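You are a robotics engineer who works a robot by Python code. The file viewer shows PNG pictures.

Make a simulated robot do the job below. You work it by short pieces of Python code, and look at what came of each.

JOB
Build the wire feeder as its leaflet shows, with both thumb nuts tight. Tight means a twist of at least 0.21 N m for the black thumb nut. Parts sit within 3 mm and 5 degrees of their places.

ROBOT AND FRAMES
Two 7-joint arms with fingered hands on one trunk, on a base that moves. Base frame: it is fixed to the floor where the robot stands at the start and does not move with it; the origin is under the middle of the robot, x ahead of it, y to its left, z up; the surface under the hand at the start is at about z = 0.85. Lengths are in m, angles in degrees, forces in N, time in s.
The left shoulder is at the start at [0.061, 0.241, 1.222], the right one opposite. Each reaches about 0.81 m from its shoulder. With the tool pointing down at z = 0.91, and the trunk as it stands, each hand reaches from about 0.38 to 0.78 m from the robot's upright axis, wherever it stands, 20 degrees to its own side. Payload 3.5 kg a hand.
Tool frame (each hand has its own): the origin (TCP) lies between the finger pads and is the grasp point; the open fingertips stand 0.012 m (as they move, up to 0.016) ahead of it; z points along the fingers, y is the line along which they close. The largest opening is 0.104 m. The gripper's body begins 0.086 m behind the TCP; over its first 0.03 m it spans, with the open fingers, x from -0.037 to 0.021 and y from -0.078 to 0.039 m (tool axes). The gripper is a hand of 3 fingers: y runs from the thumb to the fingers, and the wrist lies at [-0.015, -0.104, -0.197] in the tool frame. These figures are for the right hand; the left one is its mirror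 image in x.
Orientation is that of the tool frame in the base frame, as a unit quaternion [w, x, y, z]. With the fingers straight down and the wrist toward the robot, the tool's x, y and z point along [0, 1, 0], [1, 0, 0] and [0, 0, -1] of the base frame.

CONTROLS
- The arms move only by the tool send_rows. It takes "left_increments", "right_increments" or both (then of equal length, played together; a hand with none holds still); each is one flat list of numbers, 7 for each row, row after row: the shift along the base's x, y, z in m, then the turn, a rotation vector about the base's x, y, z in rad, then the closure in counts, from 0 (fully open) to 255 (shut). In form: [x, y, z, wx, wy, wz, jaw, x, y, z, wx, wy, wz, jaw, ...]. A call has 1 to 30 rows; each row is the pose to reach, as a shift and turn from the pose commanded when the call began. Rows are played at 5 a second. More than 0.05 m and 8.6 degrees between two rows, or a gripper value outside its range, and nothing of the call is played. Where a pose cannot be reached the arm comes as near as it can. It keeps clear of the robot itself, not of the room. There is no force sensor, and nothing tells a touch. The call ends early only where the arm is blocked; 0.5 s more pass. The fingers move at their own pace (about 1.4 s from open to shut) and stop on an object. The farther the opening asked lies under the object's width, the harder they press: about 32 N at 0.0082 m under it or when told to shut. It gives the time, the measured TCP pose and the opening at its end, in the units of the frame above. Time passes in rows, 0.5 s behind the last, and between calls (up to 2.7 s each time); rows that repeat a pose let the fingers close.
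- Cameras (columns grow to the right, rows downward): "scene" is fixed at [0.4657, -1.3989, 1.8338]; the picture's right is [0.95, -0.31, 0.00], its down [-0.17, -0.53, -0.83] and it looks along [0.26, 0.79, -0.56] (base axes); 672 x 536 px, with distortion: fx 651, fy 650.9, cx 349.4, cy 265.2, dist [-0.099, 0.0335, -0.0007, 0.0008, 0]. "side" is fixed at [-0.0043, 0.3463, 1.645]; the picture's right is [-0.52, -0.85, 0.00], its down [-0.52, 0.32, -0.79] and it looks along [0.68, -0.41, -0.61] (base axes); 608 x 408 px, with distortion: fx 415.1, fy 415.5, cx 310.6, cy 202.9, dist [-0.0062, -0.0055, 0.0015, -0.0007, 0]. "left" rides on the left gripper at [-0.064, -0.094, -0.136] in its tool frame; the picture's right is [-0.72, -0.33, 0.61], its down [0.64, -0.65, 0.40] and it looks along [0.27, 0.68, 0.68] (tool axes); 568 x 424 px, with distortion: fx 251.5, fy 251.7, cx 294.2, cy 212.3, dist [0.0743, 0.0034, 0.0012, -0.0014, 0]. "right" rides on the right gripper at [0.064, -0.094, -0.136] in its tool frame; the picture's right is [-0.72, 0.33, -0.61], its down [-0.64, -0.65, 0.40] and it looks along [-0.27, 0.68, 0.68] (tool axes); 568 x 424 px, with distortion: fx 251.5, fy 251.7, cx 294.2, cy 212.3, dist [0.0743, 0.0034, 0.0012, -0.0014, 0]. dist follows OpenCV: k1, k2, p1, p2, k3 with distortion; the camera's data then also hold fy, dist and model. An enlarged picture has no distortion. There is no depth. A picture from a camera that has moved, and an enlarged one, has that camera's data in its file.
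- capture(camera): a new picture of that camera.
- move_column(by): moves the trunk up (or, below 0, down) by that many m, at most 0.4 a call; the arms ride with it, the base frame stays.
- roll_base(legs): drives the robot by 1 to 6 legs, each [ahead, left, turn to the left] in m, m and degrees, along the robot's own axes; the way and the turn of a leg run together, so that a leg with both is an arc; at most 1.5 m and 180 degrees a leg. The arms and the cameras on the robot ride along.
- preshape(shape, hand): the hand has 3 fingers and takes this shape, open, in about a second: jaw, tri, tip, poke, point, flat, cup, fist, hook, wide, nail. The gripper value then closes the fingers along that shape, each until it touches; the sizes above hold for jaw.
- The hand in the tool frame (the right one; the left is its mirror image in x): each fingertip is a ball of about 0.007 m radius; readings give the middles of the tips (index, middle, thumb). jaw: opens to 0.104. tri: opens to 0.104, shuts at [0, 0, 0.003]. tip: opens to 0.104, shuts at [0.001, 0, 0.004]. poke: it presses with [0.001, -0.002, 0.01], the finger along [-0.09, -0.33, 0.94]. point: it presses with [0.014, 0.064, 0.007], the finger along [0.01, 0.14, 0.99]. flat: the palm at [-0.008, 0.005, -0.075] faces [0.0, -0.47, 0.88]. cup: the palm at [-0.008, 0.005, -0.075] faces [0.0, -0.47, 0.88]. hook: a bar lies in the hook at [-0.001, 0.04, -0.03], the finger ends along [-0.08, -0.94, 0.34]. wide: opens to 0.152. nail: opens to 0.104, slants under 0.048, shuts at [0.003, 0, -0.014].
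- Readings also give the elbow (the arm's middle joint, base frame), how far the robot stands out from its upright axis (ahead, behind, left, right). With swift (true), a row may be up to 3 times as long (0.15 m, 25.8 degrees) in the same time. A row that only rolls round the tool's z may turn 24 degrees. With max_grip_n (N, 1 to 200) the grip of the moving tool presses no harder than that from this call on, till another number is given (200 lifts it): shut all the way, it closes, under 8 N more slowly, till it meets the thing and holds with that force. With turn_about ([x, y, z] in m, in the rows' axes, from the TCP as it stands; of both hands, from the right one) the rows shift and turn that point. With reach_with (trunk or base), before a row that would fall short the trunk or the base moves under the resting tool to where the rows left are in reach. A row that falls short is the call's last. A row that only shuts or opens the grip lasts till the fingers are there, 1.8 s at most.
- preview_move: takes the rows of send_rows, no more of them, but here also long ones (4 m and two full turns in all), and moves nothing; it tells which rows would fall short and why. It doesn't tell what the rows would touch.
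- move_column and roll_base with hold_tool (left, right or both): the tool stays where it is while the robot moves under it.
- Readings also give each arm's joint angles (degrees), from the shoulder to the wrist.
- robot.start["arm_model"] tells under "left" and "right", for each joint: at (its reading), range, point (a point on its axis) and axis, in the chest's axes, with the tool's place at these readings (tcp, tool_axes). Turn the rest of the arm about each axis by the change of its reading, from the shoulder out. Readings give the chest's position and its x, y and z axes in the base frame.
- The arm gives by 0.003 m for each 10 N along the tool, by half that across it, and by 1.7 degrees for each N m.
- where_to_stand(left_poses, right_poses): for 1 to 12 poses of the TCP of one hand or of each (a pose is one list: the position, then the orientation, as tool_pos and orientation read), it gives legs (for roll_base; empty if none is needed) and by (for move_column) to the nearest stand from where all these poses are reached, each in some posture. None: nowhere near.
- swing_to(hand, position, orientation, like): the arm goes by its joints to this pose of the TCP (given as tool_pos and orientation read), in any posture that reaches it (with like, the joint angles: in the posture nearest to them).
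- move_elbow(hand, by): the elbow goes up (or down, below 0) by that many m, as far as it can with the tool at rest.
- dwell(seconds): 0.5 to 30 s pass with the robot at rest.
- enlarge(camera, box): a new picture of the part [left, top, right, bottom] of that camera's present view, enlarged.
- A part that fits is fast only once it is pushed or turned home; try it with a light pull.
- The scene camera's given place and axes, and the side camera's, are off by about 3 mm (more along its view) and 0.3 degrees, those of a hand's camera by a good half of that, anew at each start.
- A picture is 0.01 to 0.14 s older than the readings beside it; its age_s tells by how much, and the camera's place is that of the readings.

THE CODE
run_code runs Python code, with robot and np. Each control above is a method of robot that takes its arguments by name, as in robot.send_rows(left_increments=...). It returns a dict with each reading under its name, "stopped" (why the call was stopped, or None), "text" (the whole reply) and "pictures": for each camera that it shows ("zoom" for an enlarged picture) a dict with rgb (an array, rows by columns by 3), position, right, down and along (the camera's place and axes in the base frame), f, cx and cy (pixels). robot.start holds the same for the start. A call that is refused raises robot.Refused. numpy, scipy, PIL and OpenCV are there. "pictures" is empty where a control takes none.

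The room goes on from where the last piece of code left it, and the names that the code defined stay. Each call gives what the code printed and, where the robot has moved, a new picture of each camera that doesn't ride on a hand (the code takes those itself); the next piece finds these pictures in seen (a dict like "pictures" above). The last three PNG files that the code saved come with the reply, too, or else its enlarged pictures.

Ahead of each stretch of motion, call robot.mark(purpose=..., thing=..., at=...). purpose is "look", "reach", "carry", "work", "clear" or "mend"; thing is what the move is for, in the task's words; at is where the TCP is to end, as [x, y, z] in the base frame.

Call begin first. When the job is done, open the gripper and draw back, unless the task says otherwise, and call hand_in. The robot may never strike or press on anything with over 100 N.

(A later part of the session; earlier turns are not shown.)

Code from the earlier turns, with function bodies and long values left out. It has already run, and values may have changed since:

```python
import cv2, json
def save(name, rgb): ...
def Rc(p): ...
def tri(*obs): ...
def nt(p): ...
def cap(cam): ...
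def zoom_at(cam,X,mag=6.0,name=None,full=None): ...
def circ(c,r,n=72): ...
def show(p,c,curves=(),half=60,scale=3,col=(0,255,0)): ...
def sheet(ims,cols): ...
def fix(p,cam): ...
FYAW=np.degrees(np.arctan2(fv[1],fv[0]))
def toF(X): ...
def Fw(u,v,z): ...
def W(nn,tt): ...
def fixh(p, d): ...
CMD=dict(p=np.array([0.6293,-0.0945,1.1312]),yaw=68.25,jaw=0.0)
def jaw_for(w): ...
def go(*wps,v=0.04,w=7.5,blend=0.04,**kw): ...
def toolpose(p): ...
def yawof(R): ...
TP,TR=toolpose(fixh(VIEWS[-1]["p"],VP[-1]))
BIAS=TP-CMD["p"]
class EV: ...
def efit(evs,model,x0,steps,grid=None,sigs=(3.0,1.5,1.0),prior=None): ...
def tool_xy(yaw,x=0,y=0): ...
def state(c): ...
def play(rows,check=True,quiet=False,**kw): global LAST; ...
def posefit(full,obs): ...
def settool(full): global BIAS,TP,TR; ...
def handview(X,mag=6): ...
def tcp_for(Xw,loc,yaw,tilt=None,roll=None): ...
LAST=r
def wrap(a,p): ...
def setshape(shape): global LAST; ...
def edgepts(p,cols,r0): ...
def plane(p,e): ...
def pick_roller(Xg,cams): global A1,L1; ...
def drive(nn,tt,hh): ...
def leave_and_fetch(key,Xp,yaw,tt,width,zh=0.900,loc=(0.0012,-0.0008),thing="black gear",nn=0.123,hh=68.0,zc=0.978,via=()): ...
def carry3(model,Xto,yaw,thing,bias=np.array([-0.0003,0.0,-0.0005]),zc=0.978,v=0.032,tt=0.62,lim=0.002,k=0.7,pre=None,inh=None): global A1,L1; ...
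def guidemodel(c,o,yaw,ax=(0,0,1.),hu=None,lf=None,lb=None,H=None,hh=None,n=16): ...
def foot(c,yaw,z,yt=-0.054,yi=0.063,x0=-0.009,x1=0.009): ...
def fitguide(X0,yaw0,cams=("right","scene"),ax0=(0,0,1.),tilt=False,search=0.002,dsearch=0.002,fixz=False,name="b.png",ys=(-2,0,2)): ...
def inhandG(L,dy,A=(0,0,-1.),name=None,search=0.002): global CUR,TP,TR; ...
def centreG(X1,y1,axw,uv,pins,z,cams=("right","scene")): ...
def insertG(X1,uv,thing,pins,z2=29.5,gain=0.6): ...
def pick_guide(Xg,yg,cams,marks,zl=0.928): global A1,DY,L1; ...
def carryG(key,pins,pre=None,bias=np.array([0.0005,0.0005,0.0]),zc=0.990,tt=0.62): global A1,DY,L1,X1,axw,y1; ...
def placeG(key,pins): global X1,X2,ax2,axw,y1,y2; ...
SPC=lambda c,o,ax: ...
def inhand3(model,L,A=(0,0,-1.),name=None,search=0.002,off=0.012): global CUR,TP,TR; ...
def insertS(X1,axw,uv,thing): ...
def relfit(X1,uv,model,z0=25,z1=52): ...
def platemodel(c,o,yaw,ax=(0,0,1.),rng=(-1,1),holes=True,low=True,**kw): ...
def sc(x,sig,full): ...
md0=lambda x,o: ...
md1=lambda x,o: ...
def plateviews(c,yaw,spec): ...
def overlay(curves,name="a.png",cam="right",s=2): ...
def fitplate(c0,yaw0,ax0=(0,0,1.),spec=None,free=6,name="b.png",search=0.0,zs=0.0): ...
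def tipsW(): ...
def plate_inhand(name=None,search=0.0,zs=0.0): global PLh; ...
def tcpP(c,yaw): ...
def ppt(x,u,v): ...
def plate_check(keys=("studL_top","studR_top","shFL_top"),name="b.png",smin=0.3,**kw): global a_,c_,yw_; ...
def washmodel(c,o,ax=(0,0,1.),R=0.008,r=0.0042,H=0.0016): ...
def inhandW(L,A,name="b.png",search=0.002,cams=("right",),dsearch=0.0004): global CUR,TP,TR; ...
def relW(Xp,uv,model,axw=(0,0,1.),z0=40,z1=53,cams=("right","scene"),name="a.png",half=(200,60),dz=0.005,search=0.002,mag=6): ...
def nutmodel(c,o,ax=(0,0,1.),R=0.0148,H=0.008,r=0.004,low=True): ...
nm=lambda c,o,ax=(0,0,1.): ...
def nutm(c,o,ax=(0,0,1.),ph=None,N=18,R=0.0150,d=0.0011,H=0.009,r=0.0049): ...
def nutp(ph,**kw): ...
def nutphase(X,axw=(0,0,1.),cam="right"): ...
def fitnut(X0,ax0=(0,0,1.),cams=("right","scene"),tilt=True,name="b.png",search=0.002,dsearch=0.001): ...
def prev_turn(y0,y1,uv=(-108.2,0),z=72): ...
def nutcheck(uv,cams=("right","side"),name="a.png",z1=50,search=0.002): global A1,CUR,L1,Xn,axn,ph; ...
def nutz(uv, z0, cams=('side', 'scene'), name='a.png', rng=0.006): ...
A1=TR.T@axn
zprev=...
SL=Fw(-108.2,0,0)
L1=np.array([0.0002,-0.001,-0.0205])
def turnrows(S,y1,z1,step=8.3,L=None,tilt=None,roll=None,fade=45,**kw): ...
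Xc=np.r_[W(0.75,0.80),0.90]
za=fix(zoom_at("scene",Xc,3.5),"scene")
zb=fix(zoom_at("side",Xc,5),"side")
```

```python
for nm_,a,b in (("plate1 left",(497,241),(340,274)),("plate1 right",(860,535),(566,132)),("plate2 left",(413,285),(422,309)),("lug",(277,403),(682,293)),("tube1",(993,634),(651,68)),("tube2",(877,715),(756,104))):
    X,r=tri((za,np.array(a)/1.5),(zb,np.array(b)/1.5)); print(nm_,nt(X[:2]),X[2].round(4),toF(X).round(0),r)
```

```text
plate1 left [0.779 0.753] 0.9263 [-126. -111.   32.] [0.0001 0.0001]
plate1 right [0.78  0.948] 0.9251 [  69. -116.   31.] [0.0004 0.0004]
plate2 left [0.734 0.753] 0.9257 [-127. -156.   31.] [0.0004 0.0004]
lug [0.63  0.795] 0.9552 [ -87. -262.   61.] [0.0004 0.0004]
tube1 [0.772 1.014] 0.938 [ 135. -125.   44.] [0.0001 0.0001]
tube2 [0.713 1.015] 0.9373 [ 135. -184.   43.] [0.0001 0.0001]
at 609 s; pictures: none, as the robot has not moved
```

```python
yawO=-12; TIP=np.array([0.0135,0.063,0.0])
th0=np.radians(FYAW+180)
B0=np.r_[SL[:2]+0.028*np.array([np.cos(th0),np.sin(th0)]),0.972]
h=tcp_for(B0,TIP,yawO,0,0); p0=CMD["p"].copy(); j=jaw_for(0.044)
robot.mark(purpose="reach",thing="black thumb nut",at=[float(h[0]),float(h[1]),0.948])
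play([state(dict(CMD,jaw=j))]*2,check=False)
go(dict(p=p0+[0,0,0.030],v=0.014),dict(p=h,yaw=yawO,tilt=0.7,roll=0.0,v=0.03),blend=0.008)
setshape("point")
CUR=np.zeros(6); settool(cap("right"))
print(toF(tipsW()[0]),toF(tipsW()[1]),toF(tipsW()[2]))
print(nutz((-108.2,0),58.6,rng=0.002))
save("b.png",cv2.resize(cap("right")["rgb"],None,fx=2,fy=2,interpolation=cv2.INTER_CUBIC))
```

```text
t 610.8 rows 2 cmd [ 1.0771 -0.4736  0.9322] -55.0 read-cmd [1.4 0.9 1.1] 1.01 w 0.0442 elbow [0.8527, -0.6129, 1.2088] q [95.8, 78.6, -107.3, 72.1, 62.5, -91.5, 119.9] 
    tips [[0.0009, 0.0287, -0.0134], [-0.0082, -0.0037, -0.0476], [0.0012, -0.0298, -0.0151]]
t 613.1 rows 9 cmd [ 0.9858 -0.4815  0.972 ] -12.0 read-cmd [1.2 1.3 2.9] 1.04 w 0.0443 elbow [0.8101, -0.7426, 1.1992] q [104.9, 104.8, -104.7, 116.9, 48.2, -87.7, 94.5] 
    tips [[0.0009, 0.0287, -0.0134], [-0.0078, -0.0042, -0.0468], [0.0012, -0.0298, -0.0151]]
614.7 point 0.0 None [[0.0135, 0.0655, -0.0011], [-0.0099, -0.0078, -0.0517], [0.0216, 0.0408, -0.0228]]
tool [ 0.9864 -0.4802  0.9743] bias [0.6  1.28 2.33] turn off [-0.67 -0.39  1.14]
[-109.2252  -24.4468   80.7776] [-125.2188  -99.3873  131.8576] [-128.5705  -41.8111  102.4778]
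side washer [-0.53  0.47] 1.02 nut side -0.52 top z 59.01 1.02
scene washer [-0.2  0.7] 0.99 nut side 0.21 top z 58.79 0.9
[np.float64(59.005234360694885), np.float64(58.7902682567481)]
at 615 s; pictures: scene, side, a.png, b.png
```

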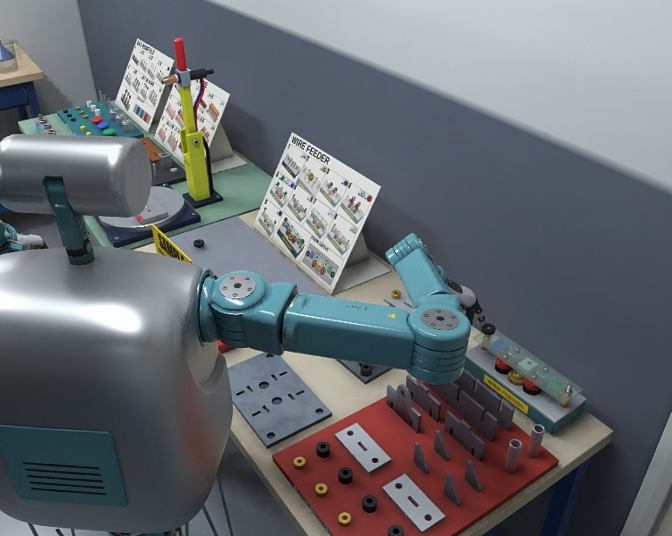

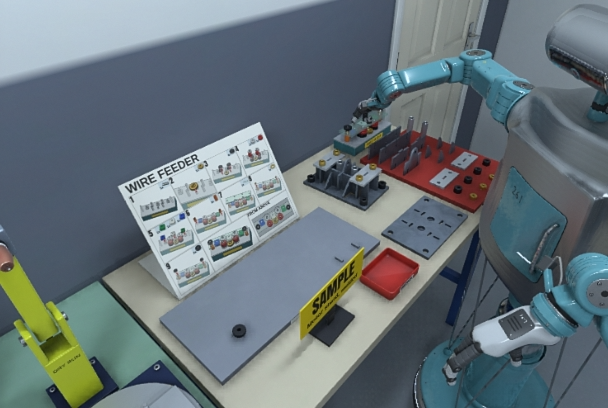

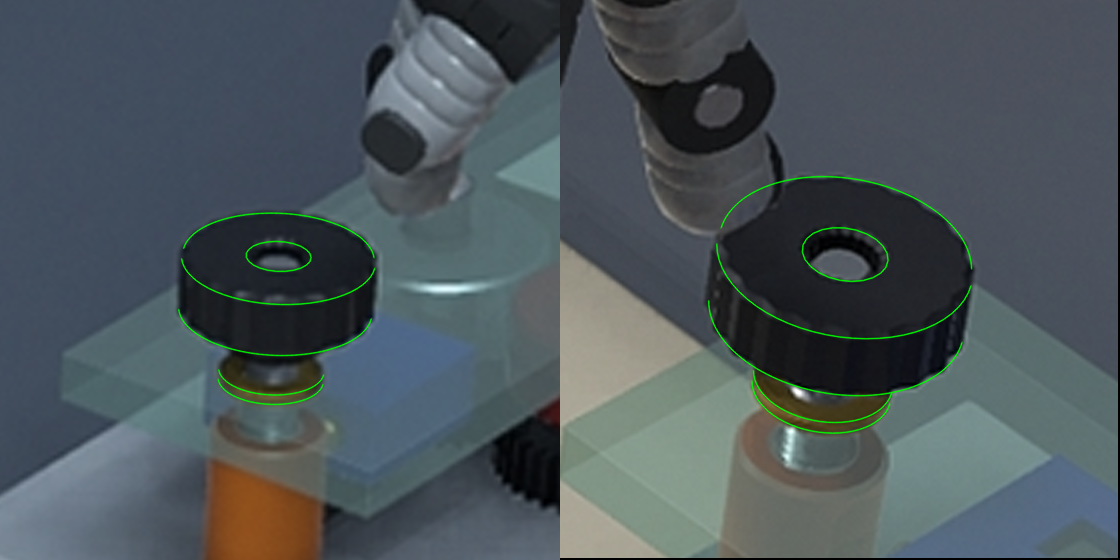

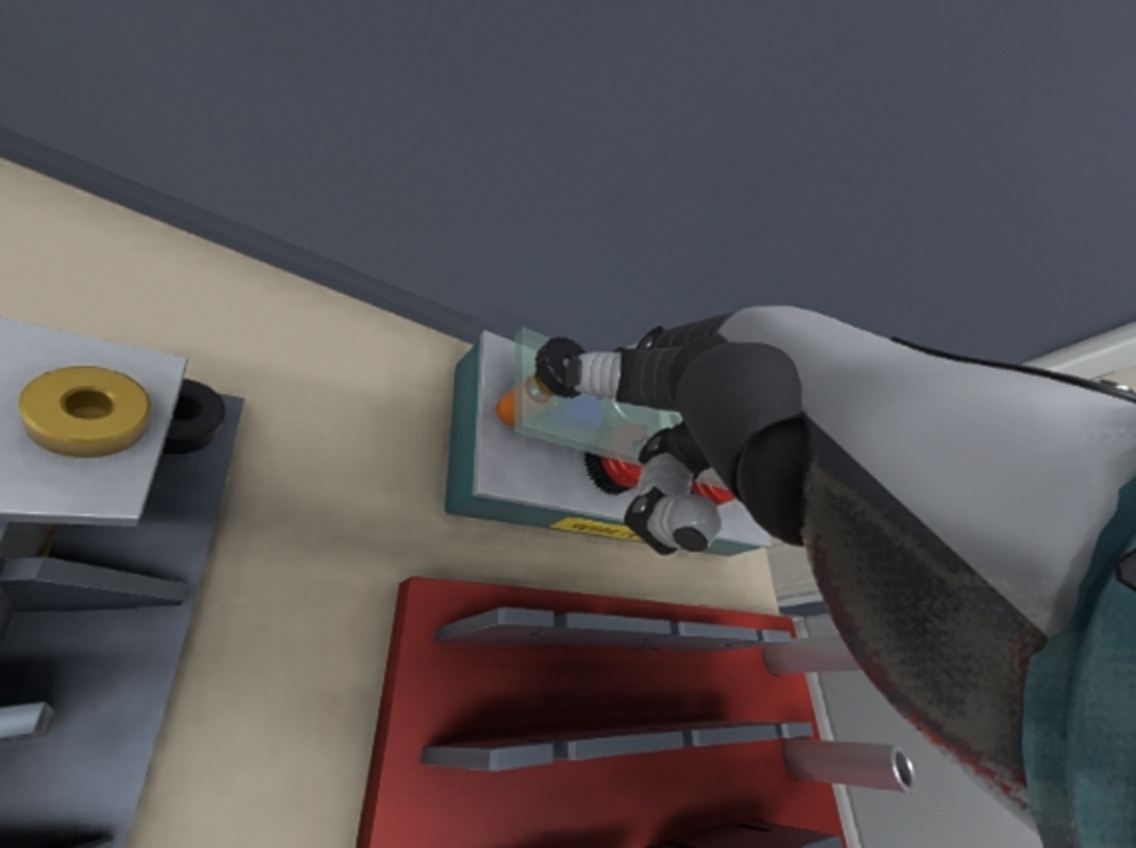

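```python
TIP=np.array(LAST["right_fingertips"][0]); RO=TR.copy(); BO=np.array([0.0002,0.0008,0.0013])
z=fix(zoom_at("scene",tipsW()[0]),"scene"); save("c.png",show(z,tipsW()[0],[circ(tipsW()[0],0.007,24)],90,3))
def ballcmd(S,th,r,z): 
    B=np.r_[S[:2]+r/1000*np.array([np.cos(np.radians(th)),np.sin(np.radians(th))]),Fw(0,0,z)[2]]
    return B-RO@TIP-BO
def orbit(S,th0,dth,r0,r1,z0,z1,step=22.5,lead=60):
    n=int(round(abs(dth)/step)); out=[]
    for i in range(1,n+1):
        d=dth*i/n; r=r0+(r1-r0)*min(1,abs(d)/lead)
        out.append(state(dict(CMD,p=ballcmd(S,th0+d,r,z0+(z1-z0)*i/n))))
    return out
TH=FYAW+180
robot.mark(purpose="work",thing="black thumb nut",at=[float(x) for x in ballcmd(SL,TH,17.5,50)])
rows=[state(dict(CMD,p=ballcmd(SL,TH,27,zz))) for zz in (74,64,56)]+orbit(SL,TH,-405,27,17.5,54,52.5)
TH-=405
play(rows)
CUR=np.zeros(6); settool(cap("right"))
print("ball",toF(tipsW()[0]),np.linalg.norm((tipsW()[0]-SL)[:2]))
print(nutz((-108.2,0),57.5,rng=0.003))
```

```text
t 619.4 rows 21 cmd [ 0.994  -0.4664  0.9448] -12.0 read-cmd [-1.6  2.1  0.8] 0.96 w 0.0 elbow [0.8215, -0.7259, 1.2022] q [103.4, 100.5, -109.6, 112.9, 46.7, -83.0, 98.9] 
    tips [[0.0142, 0.0614, -0.0006], [-0.0103, -0.0078, -0.057], [0.0183, 0.0305, -0.027]]
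tool [ 0.9932 -0.4648  0.9447] bias [-0.83  1.56 -0.06] turn off [-0.74 -0.28  1.16]
ball [-124.2661  -16.3303   50.529 ] 0.022908472313038924
side washer [-0.14  0.  ] 0.69 nut side -0.07 top z 58.84 0.54
scene washer [-0.22  0.53] 1.01 nut side 0.14 top z 58.41 0.99
[np.float64(58.838302326202395), np.float64(58.41307804882526)]
at 619 s; pictures: scene, side, c.png, a.png
```

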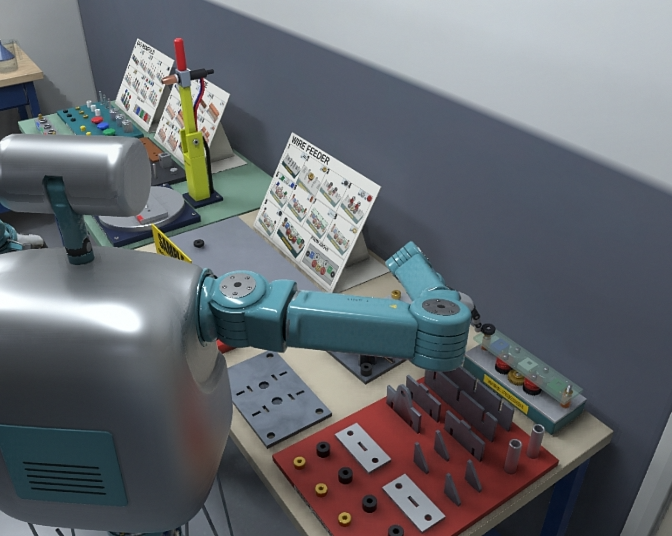

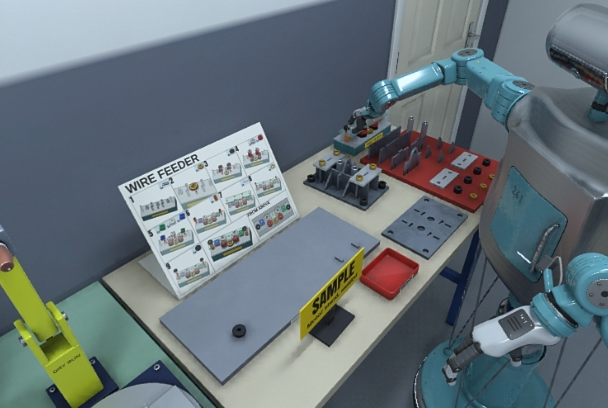

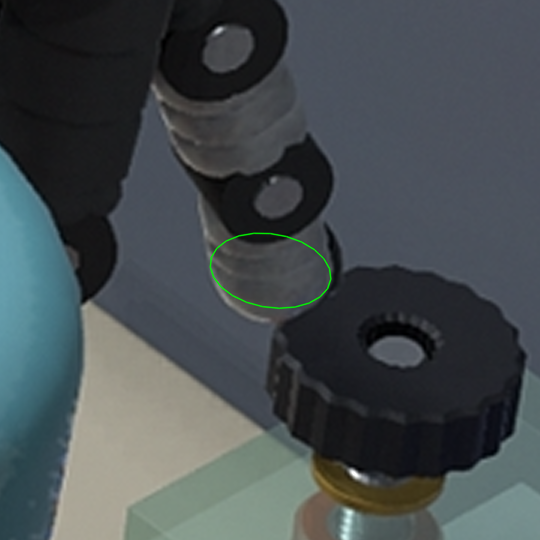

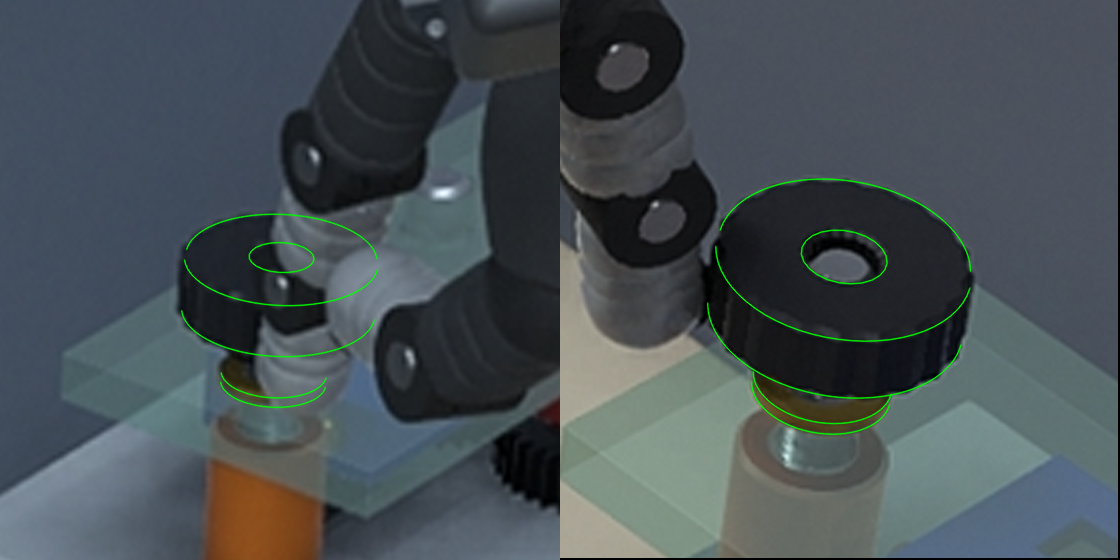

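```python
def nutzp(uv,z0,cm="scene",name=None,rng=0.0015,side0=0.00015):
    z=fix(zoom_at(cm,Fw(*uv,55)),cm); e=EV(z); S0=Fw(*uv,0); v=S0-e.o; a=np.cross(v,[0,0,1.]); a/=np.linalg.norm(a)
    mn=lambda x,o: nutm(Fw(*uv,z0)+a*(side0+x[0])+[0,0,x[1]],o,R=0.0151,ph=x[2],N=20)
    xn,s2=efit([e],mn,[0,0,0],[0.0001,0.0001,1.0],grid=[[0],np.arange(-rng,rng+1e-6,0.0002),np.arange(0,18,2)],sigs=(1.2,1.0))
    print(cm,"top z",round(z0+xn[1]*1000,2),"phase",round(xn[2]%18,1),"side",round((side0+xn[0])*1000,2),round(s2,2))
    im=show(z,Fw(*uv,55),mn(xn,e.o),90,2.5)
    if name: save(name,im)
    return z0+xn[1]*1000,xn[2]%18,im
zn,phn,im=nutzp((-108.2,0),58.4); ims=[im]; rnow=17.5
for k in range(4):
    play(orbit(SL,TH,-90,rnow,14.0,53.5,53.5,lead=22),quiet=True); TH-=90; rnow=14.0
    CUR=np.zeros(6); TP,TR=toolpose(cap("right"))
    print("theta",round(wrap(TH-yawO,360)),"ball",toF(tipsW()[0]).round(1),round(np.linalg.norm((tipsW()[0]-SL)[:2])*1000,1),"finger",((np.array(LAST["right_fingertips"][0])-TIP)*1000).round(1),"arm",((TP-CMD["p"])*1000).round(1))
    zn,phn,im=nutzp((-108.2,0),zn); ims.append(im)
save("a.png",sheet(ims,5))
```

```text
scene top z 58.25 phase 6.2 side 0.22 0.95
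theta 76 ball [-122.9   11.9   52.2] 18.9 finger [ 1.1 -0.3 -0.1] arm [0.7 4.3 0.1]
scene top z 57.95 phase 8.8 side 0.16 0.97
theta -14 ball [-94.2  12.2  55. ] 18.6 finger [-2.6  2.4 -2.5] arm [1.8 0.8 0.1]
scene top z 57.64 phase 16.7 side 0.18 0.75
theta -104 ball [-105.4  -23.1   49.3] 23.3 finger [  0.7 -14.1   3.9] arm [-0.9  0.3  0.9]
scene top z 57.45 phase 9.4 side 0.33 0.66
theta 166 ball [-121.1  -18.4   51.1] 22.4 finger [-0.9 -3.7  2. ] arm [-5.   1.3  1.3]
scene top z 57.33 phase 10.1 side 0.2 0.92
at 625 s; pictures: scene, side
```

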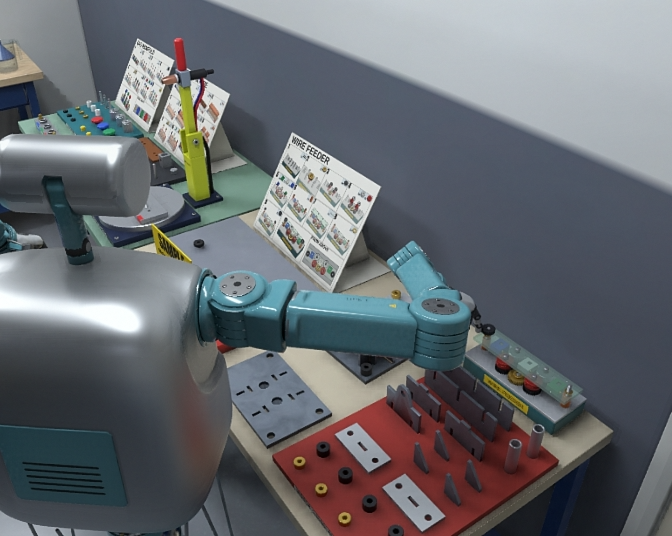

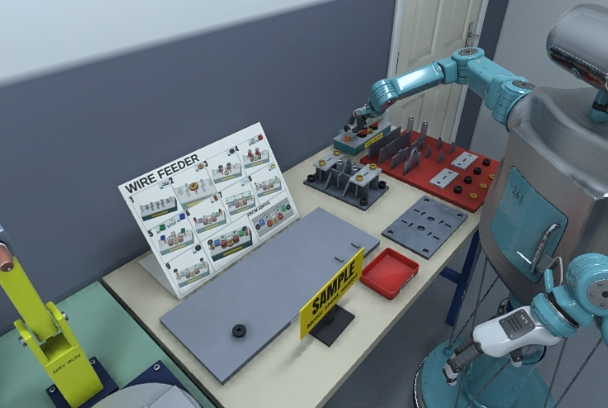

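```python
play(orbit(SL,TH,-675,14.3,14.3,53.5,52.0,lead=22),quiet=True); TH-=675
CUR=np.zeros(6); TP,TR=toolpose(cap("right"))
print("theta",round(wrap(TH-yawO,360)),"ball",toF(tipsW()[0]).round(1),"finger",((np.array(LAST["right_fingertips"][0])-TIP)*1000).round(1),"arm",((TP-CMD["p"])*1000).round(1))
zn,phn,im=nutzp((-108.2,0),zn-1.5,name="b.png")
nutz((-108.2,0),zn,rng=0.002)
```

```text
theta -149 ball [-110.2  -20.9   50.1] finger [ 0.1 -7.   2.9] arm [ 0.2 -0.7  2.3]
scene top z 55.65 phase 2.7 side 0.3 0.83
side washer [-0.67  1.08] 1.02 nut side -0.32 top z 56.1 0.82
scene washer [-0.84  1.05] 0.78 nut side 0.02 top z 55.74 0.85
at 632 s; pictures: scene, side, b.png, a.png
```

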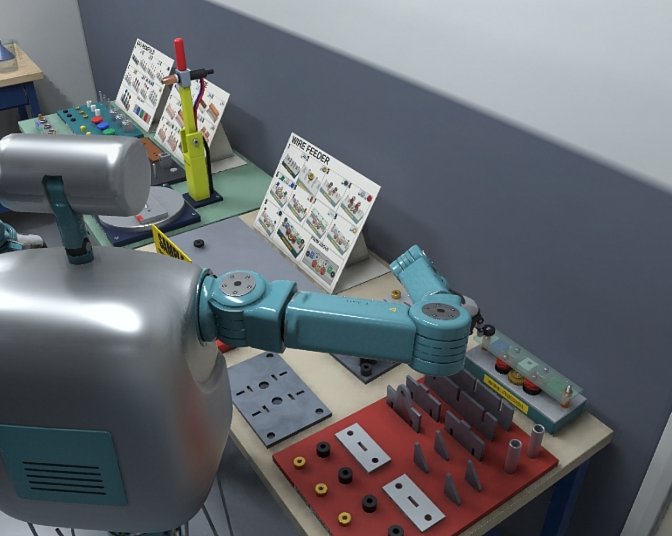

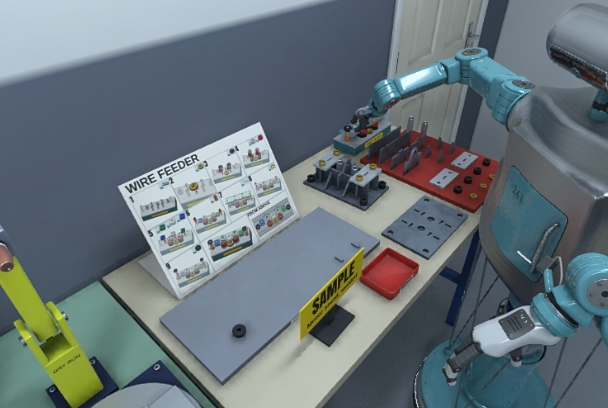

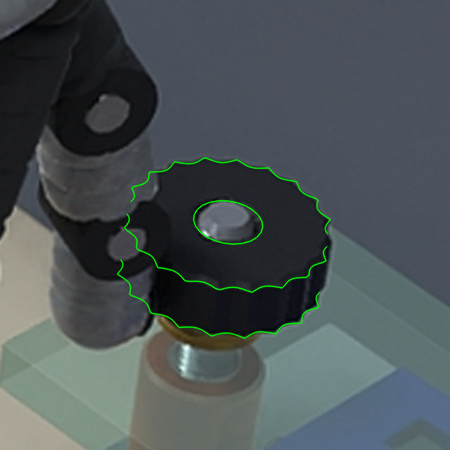

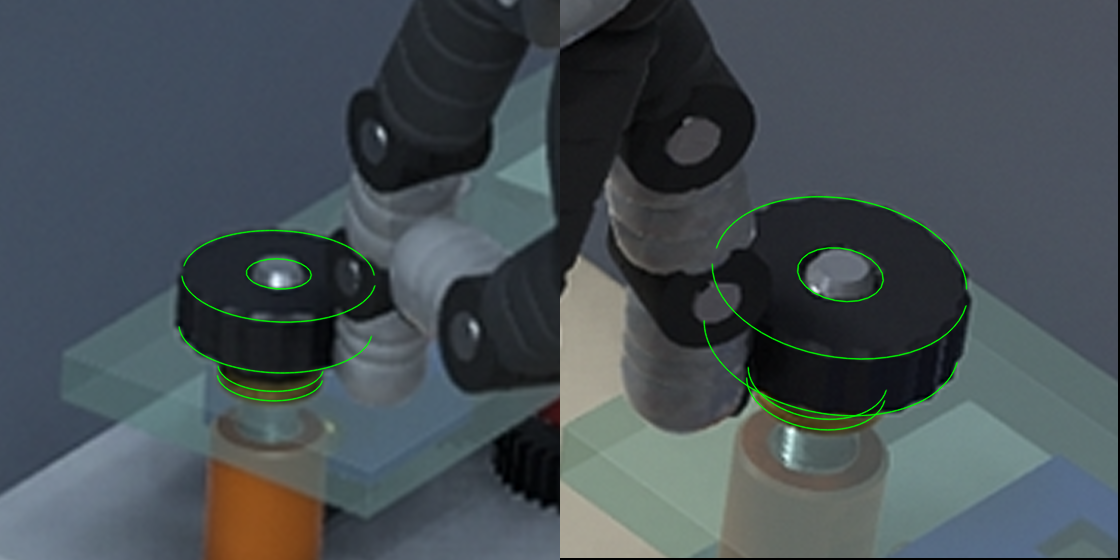

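```python
for dth in (-360,-180,-180,-180):
    play(orbit(SL,TH,dth,14.3,14.3,51.8,51.6,lead=22),quiet=True); TH+=dth
    CUR=np.zeros(6); TP,TR=toolpose(cap("right"))
    print("theta",round(wrap(TH-yawO,360)),"ball",toF(tipsW()[0]).round(1),"finger",((np.array(LAST["right_fingertips"][0])-TIP)*1000).round(1),"arm",((TP-CMD["p"])*1000).round(1))
    z2,ph2,im=nutzp((-108.2,0),zn-0.4,name="b.png")
    d=zn-z2; zn,phn=z2,ph2
    if d<0.0014*abs(dth): break
nutz((-108.2,0),zn,rng=0.002)
```

```text
theta -149 ball [-110.9  -21.1   47.8] finger [-0.1 -7.1  1.6] arm [-0.1  0.1 -0.9]
scene top z 55.03 phase 13.8 side 0.25 0.83
theta 31 ball [-108.1   20.8   53.4] finger [ 1.7  4.5 -3.2] arm [ 1.7  1.5 -0.2]
scene top z 54.69 phase 11.3 side 0.17 1.0
theta -149 ball [-110.   -22.9   48.7] finger [-1.3 -6.8  2.5] arm [-1.6  0.3  1. ]
scene top z 54.31 phase 7.7 side 0.29 0.82
theta 31 ball [-112.7   20.1   54.5] finger [ 2.3  2.4 -0.7] arm [1.5 4.6 3.2]
scene top z 54.01 phase 1.2 side 0.21 1.05
side washer [-0.45  0.49] 1.17 nut side -0.47 top z 54.45 0.68
scene washer [-1.25  0.25] 0.83 nut side 0.2 top z 54.12 1.07
at 642 s; pictures: scene, side, b.png, a.png
```

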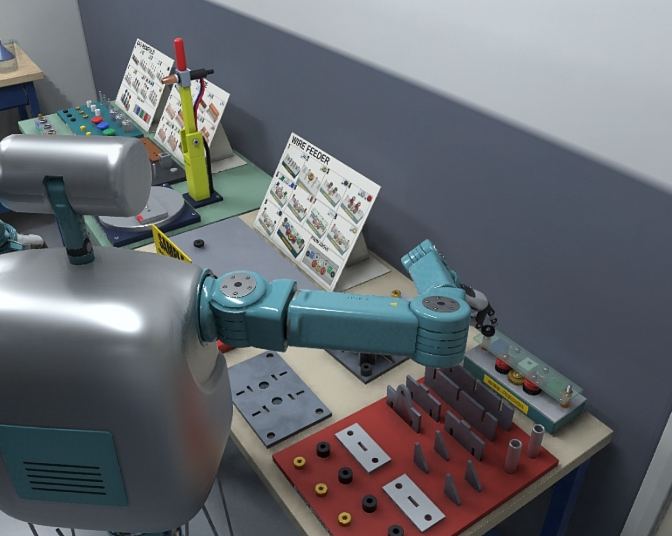

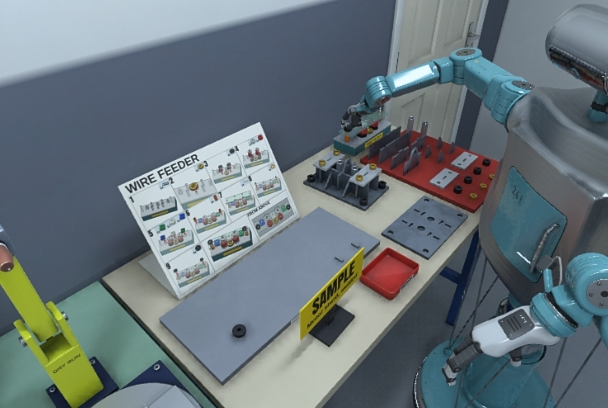

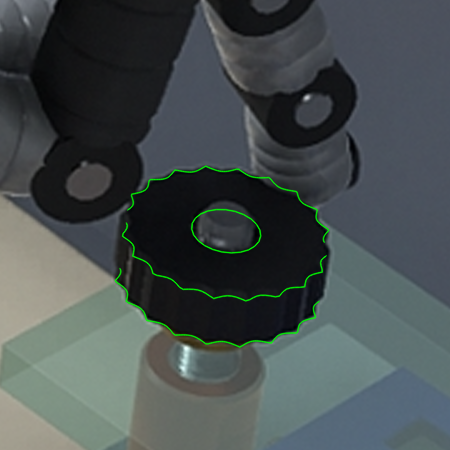

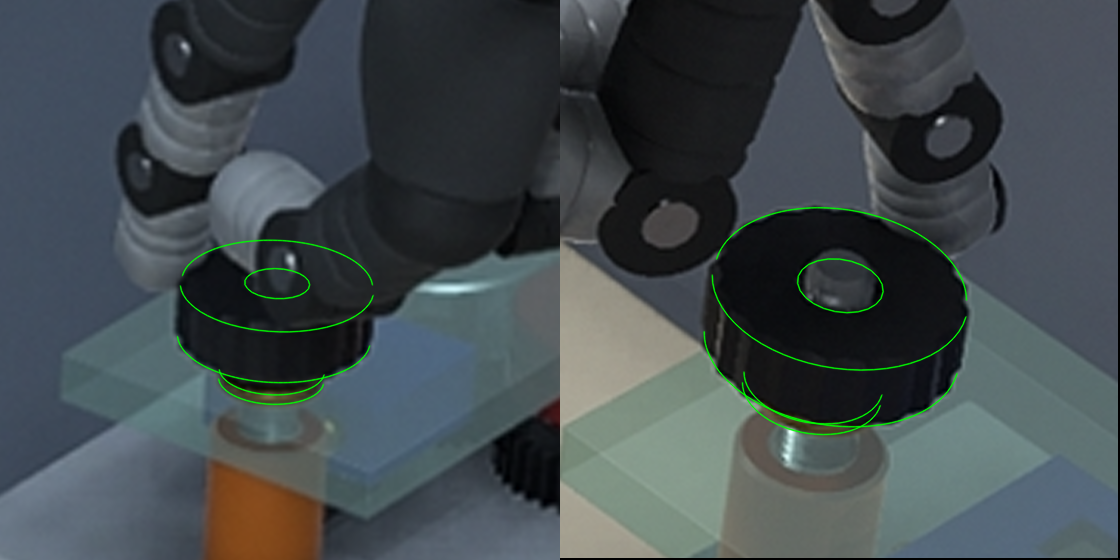

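```python
rows=orbit(SL,TH,-112.5,14.3,14.3,51.6,51.6,lead=22); TH-=112.5
rows+=[state(dict(CMD,p=ballcmd(SL,TH-18,22,52))),state(dict(CMD,p=ballcmd(SL,TH-25,27,58))),state(dict(CMD,p=ballcmd(SL,TH-25,27,70)))]
play(rows,quiet=True)
z2,ph2,im=nutzp((-108.2,0),zn,name="b.png")
h=np.r_[SL[:2],0.975]-[0,0.002,0.002]
robot.mark(purpose="reach",thing="black thumb nut",at=[float(SL[0]),float(SL[1]),0.948])
go(dict(p=CMD["p"]+[0,0,0.012],v=0.02),dict(p=h,yaw=85,tilt=0.2,roll=0.0,v=0.03),blend=0.005,w=8.3)
setshape("tri")
CUR=np.zeros(6); settool(cap("right"))
save("a.png",cv2.resize(cap("right")["rgb"],None,fx=2,fy=2,interpolation=cv2.INTER_CUBIC))
```

```text
scene top z 54.05 phase 3.8 side 0.26 0.84
t 647.1 rows 14 cmd [ 1.0767 -0.4744  0.973 ] 85.0 read-cmd [-0.1  2.1  0.1] 1.22 w 0.0 elbow [0.8323, -0.6993, 1.2014] q [112.7, 96.0, -112.6, 58.6, 125.4, -63.5, -64.8] 
    tips [[0.0145, 0.063, -0.0001], [-0.0103, -0.0078, -0.057], [0.0183, 0.0305, -0.027]]
648.0 tri 0.0928 None [[0.0084, 0.0578, 0.0032], [-0.0084, 0.0547, 0.0041], [0.0014, -0.0538, 0.003]]
tool [ 1.0776 -0.4731  0.9742] bias [0.83 1.34 1.19] turn off [ 0.46 -0.73  1.28]
at 648 s; pictures: scene, side, b.png, a.png
```

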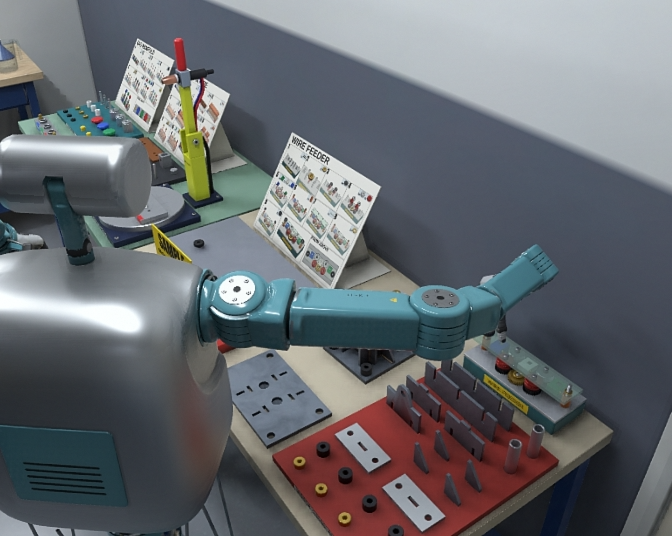

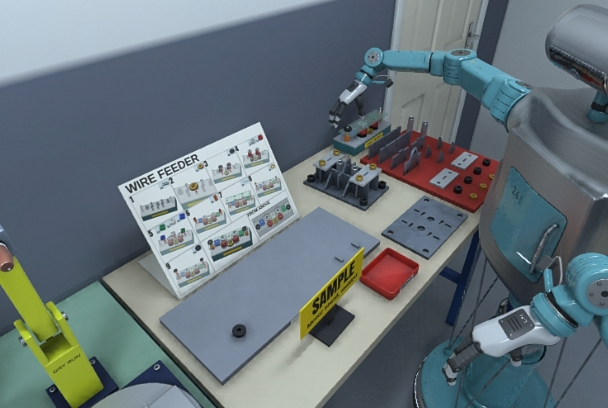

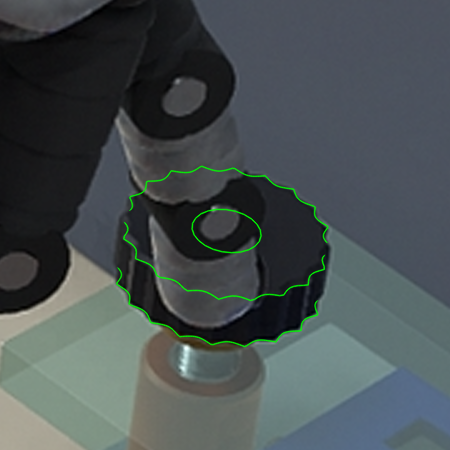

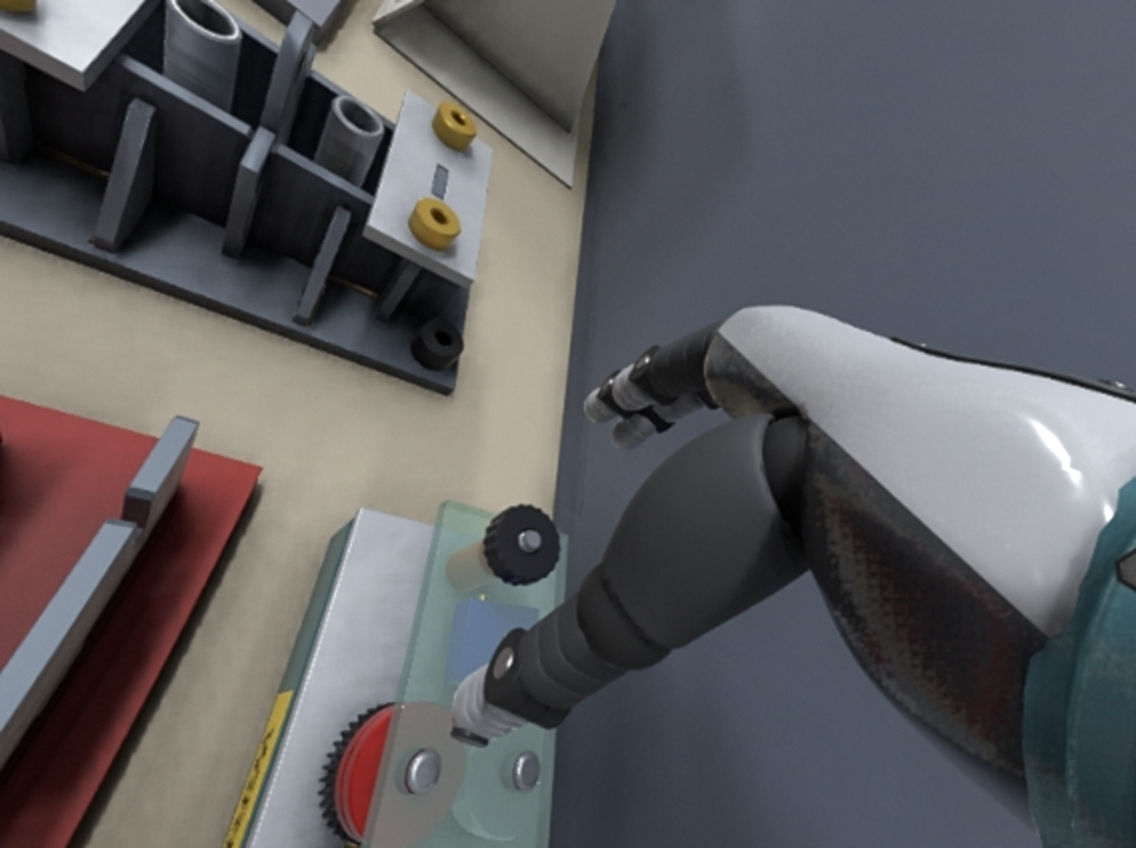

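```python
def nutrel(uv,zt=53.8,name="b.png",search=0.003):
    # tool pose from the nut on its stud; returns the knurl phase
    global CUR,TP,TR,BIAS
    CUR=np.zeros(6); full=cap("right"); X0=Fw(*uv,zt)
    z=handview(X0-[0,0,0.003],5); e=EV(z)
    v=(X0-e.o)/np.linalg.norm(X0-e.o); a=np.cross(v,[0,0,1.]); a/=np.linalg.norm(a); b=np.cross(v,a)
    g=np.arange(-search,search+1e-6,0.0005)
    y,_=efit([e],lambda y,o:nutm(X0+y[0]*a+y[1]*b,o),[0,0],[0.0003]*2,grid=[g,g],sigs=(4,2.5))
    g=np.arange(-0.001,0.0011,0.0005)
    md=lambda y,o:nutm(X0+y[0]*a+y[1]*b+y[3]*v,o,ph=y[2],N=20)
    y,s_=efit([e],md,[y[0],y[1],0,0],[0.0002,0.0002,1.0,0.0006],grid=[g,g,np.arange(0,18,2),[0]],sigs=(2,1.3,1.0))
    X=X0+y[0]*a+y[1]*b; w_=X-e.o
    CUR,rs=posefit(full,[(X0,Rc(z)@w_/np.linalg.norm(w_))]); TP,TR=toolpose(fixh(full,CUR)); BIAS=TP-CMD["p"]
    T=np.array(LAST["right_fingertips"]); l=TR.T@(X0-TP); D=tipsW()-X0
    print("phase",round(y[2]%18,2),"score",round(s_,2),"depth",round(y[3]*1000,1),"nut in tool",(l*1000).round(1),"bias",(BIAS*1000).round(1),"yaw-cmd",round(wrap(yawof(TR)-CMD["yaw"],360),2),"w",LAST["right_width"])
    print("   tips: angle",(np.degrees(np.arctan2(D[:,1],D[:,0]))%360).round(1),"r",(np.linalg.norm(D[:,:2],axis=1)*1000).round(1),"z",(D[:,2]*1000).round(1),"tool",(T*1000).round(1).tolist())
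    if name: save(name,show(z,X0-[0,0,0.003],md(y,e.o),210,1.5))
    return y[2]%18,l
ph0,l=nutrel((-108.2,0),name=None)
LT=np.array([0.0,-0.0005,0])
c=np.r_[SL[:2],Fw(0,0,49.3)[2]+0.0036]-tool_xy(86,LT[0],LT[1])-BIAS*[1,1,0]-[0,0,0.0012]
go(dict(p=[c[0],c[1],0.966],jaw=jaw_for(0.046),v=0.01),dict(p=c,jaw=jaw_for(0.042),v=0.008),blend=0.003)
ph0,l=nutrel((-108.2,0))
```

```text
phase 3.99 score 1.04 depth -3.9 nut in tool [ 0.6  1.1 25.5] bias [0.2 0.8 0.6] yaw-cmd 1.28 w 0.0928
   tips: angle [ 94.4  77.  265.2] r [57.2 54.2 55. ] z [22.5 21.8 22.2] tool [[8.4, 57.8, 3.2], [-8.4, 54.7, 4.1], [1.4, -53.8, 3.0]]
t 650.2 rows 7 cmd [ 1.0765 -0.4727  0.946 ] 85.0 read-cmd [-0.7  1.1  0.1] 1.1 w 0.043 elbow [0.8346, -0.6935, 1.2026] q [110.0, 94.6, -117.6, 57.5, 132.2, -58.7, -69.0] 
    tips [[0.0089, 0.0265, 0.0042], [-0.0086, 0.0283, 0.0033], [0.0, -0.0296, 0.0028]]
phase 3.74 score 1.0 depth -3.3 nut in tool [-0.6 -0.3 -1.9] bias [-0.4  0.6  0.2] yaw-cmd 1.22 w 0.043
   tips: angle [105.6  70.5 265.1] r [28.4 29.7 29.3] z [-6.  -5.  -4.8] tool [[8.9, 26.5, 4.2], [-8.6, 28.3, 3.3], [0.0, -29.6, 2.8]]
at 650 s; pictures: scene, side, b.png
```

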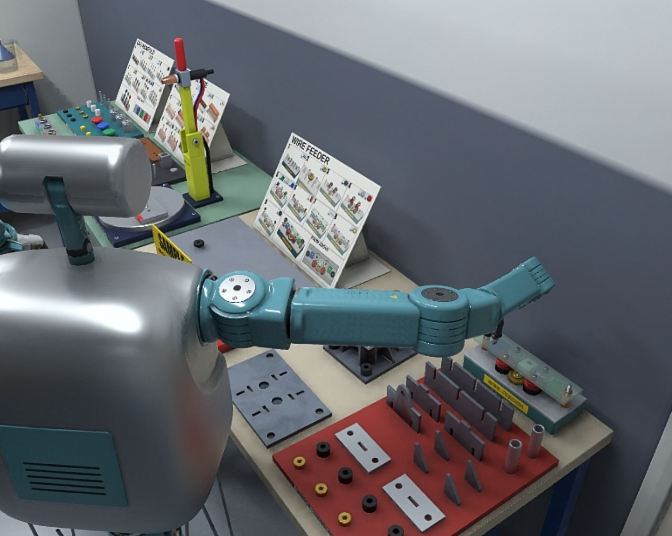

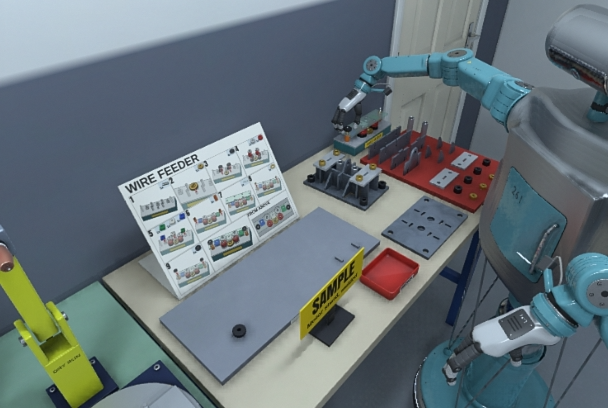

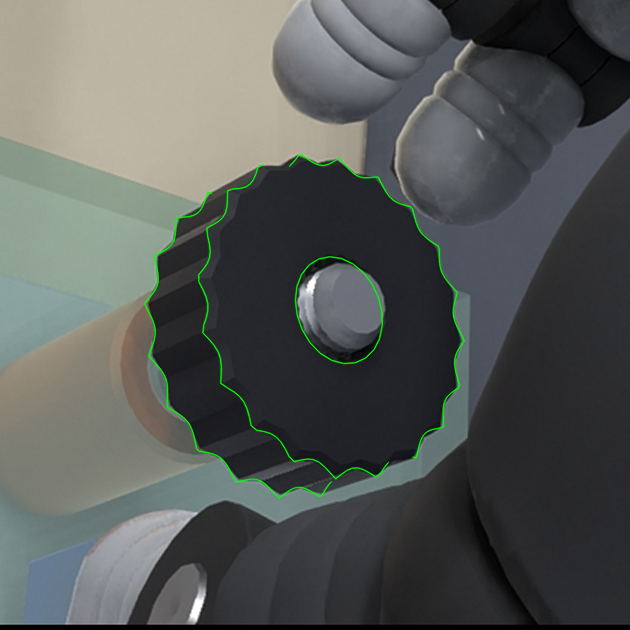

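```python
robot.mark(purpose="work",thing="black thumb nut",at=[float(x) for x in CMD["p"]])
play([state(dict(CMD,jaw=255,p=CMD["p"]+[0,0,0.0004]))]*8,check=False,max_grip_n=25,quiet=True)
ph1,l=nutrel((-108.2,0),name="a.png")
LN=np.array([0.0,-0.0003,0.0])
def twist(S,uv,d,ph_prev,name="b.png"):
    rows=turnrows(S,CMD["yaw"]-d,CMD["p"][2],step=7.6,L=LN,fade=60)
    play(rows,quiet=True)
    ph,l=nutrel(uv,name=name,search=0.002)
    dn=(ph_prev-ph+1.5)%18-1.5; print("   => hand yaw",round(CMD["yaw"],1),"nut turned",round(dn,1),"of",d)
    return ph,dn
ph2,dn=twist(SL,(-108.2,0),15,ph1)
```

```text
phase 3.16 score 0.75 depth -2.8 nut in tool [-0.4  0.5 -2.2] bias [-0.2 -0.3 -0.5] yaw-cmd 1.33 w 0.0206
   tips: angle [117.5  56.6 263. ] r [19.5 18.6 18.6] z [-4.7 -6.5 -5.4] tool [[9.7, 17.2, 2.5], [-9.6, 16.7, 4.5], [0.7, -18.0, 3.2]]
phase 9.79 score 0.76 depth -2.2 nut in tool [-0.6  0.1 -2.5] bias [-0.5  0.3 -0.8] yaw-cmd 1.32 w 0.0206
   tips: angle [103.7  42.9 253.1] r [18.7 19.  19.7] z [-5.6 -6.8 -5.4] tool [[9.4, 15.8, 3.2], [-9.6, 16.7, 4.5], [-1.2, -19.7, 2.8]]
   => hand yaw 70.0 nut turned 11.4 of 15
at 654 s; pictures: scene, side, a.png, b.png
```

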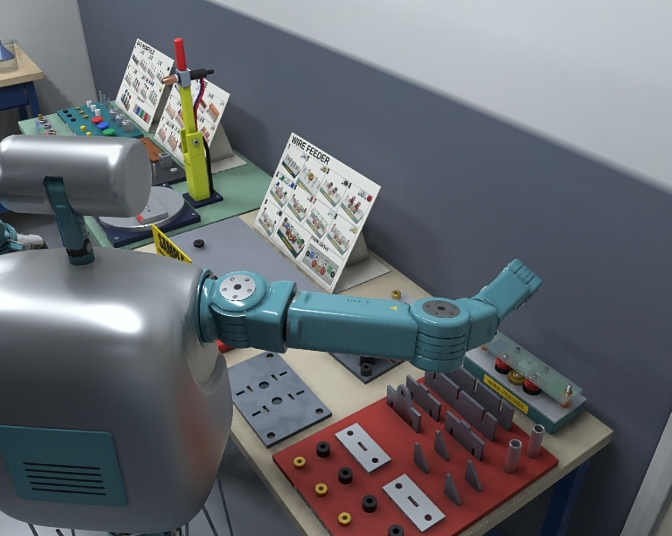

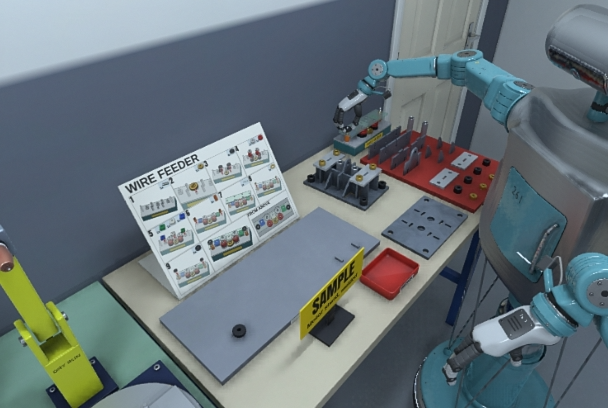

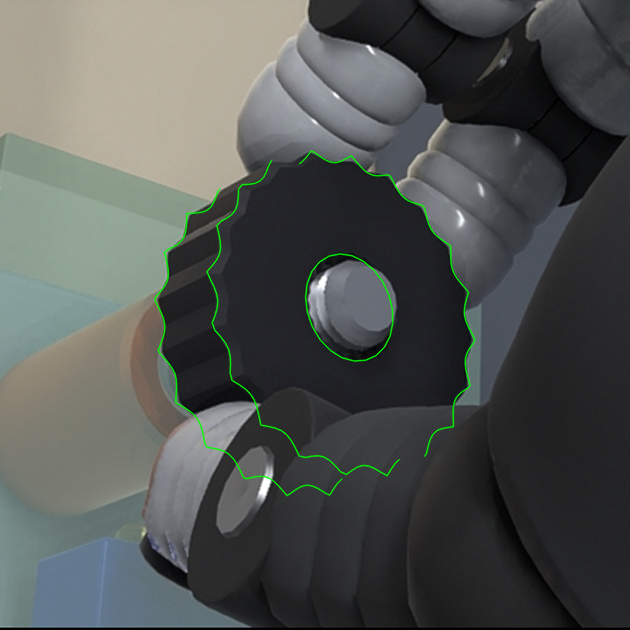

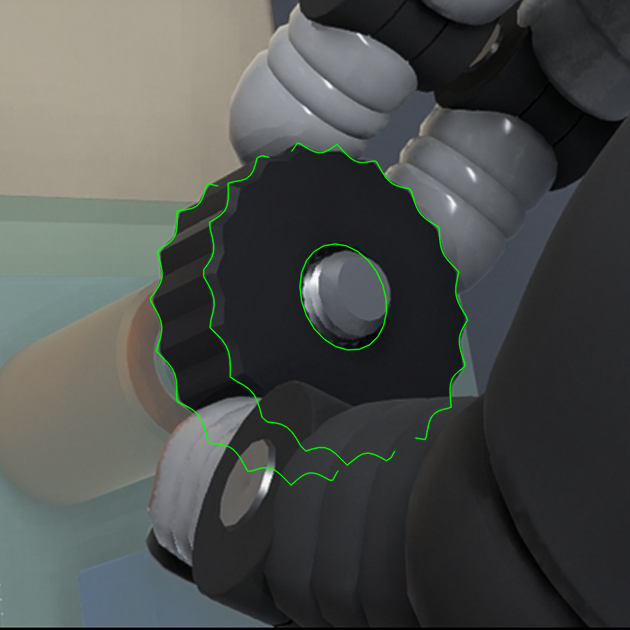

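```python
hist=[(15,11.4)]
for k in range(6):
    ph2,dn=twist(SL,(-108.2,0),15,ph2); hist.append((15,round(dn,1)))
    if dn<3: break
print(hist)
```

```text
phase 14.01 score 0.77 depth -2.1 nut in tool [-0.6  0.2 -2.2] bias [-0.6  0.2 -0.5] yaw-cmd 1.39 w 0.0204
   tips: angle [ 88.9  30.1 237.1] r [18.5 19.5 18.6] z [-5.4 -4.9 -5.7] tool [[9.4, 15.8, 3.2], [-9.2, 17.6, 2.8], [-0.8, -18.4, 3.5]]
   => hand yaw 55.0 nut turned 13.8 of 15
phase 4.42 score 0.78 depth -2.0 nut in tool [-1.4  0.3 -2.3] bias [-1.3  0.8 -0.6] yaw-cmd 1.4 w 0.0208
   tips: angle [ 76.   17.5 227.1] r [18.8 19.8 19.1] z [-5.6 -6.6 -3.7] tool [[9.4, 15.8, 3.2], [-9.3, 18.4, 4.5], [-3.2, -18.7, 1.3]]
   => hand yaw 40.0 nut turned 9.6 of 15
phase 16.84 score 0.71 depth -2.8 nut in tool [-3.9  0.3 -1.4] bias [-2.2  3.4  0.3] yaw-cmd 1.83 w 0.0207
   tips: angle [ 70.7  10.2 194.4] r [18.5 18.9 19.5] z [-4.3 -5.7 -4. ] tool [[8.9, 13.6, 2.9], [-9.3, 18.4, 4.5], [0.3, -18.8, 2.4]]
   => hand yaw 25.0 nut turned 5.6 of 15
phase 14.73 score 0.75 depth -1.5 nut in tool [-3.   0.1 -2.3] bias [-0.9  3.  -0.6] yaw-cmd 1.77 w 0.0206
   tips: angle [ 52.9 352.7 189.8] r [18.  19.4 19.1] z [-5.2 -6.6 -4.5] tool [[8.9, 13.6, 2.9], [-9.3, 18.4, 4.5], [-2.3, -19.0, 2.0]]
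   => hand yaw 10.0 nut turned 2.1 of 15
[(15, 11.4), (15, np.float64(13.8)), (15, np.float64(9.6)), (15, np.float64(5.6)), (15, np.float64(2.1))]
at 657 s; pictures: scene, side, b.png
```

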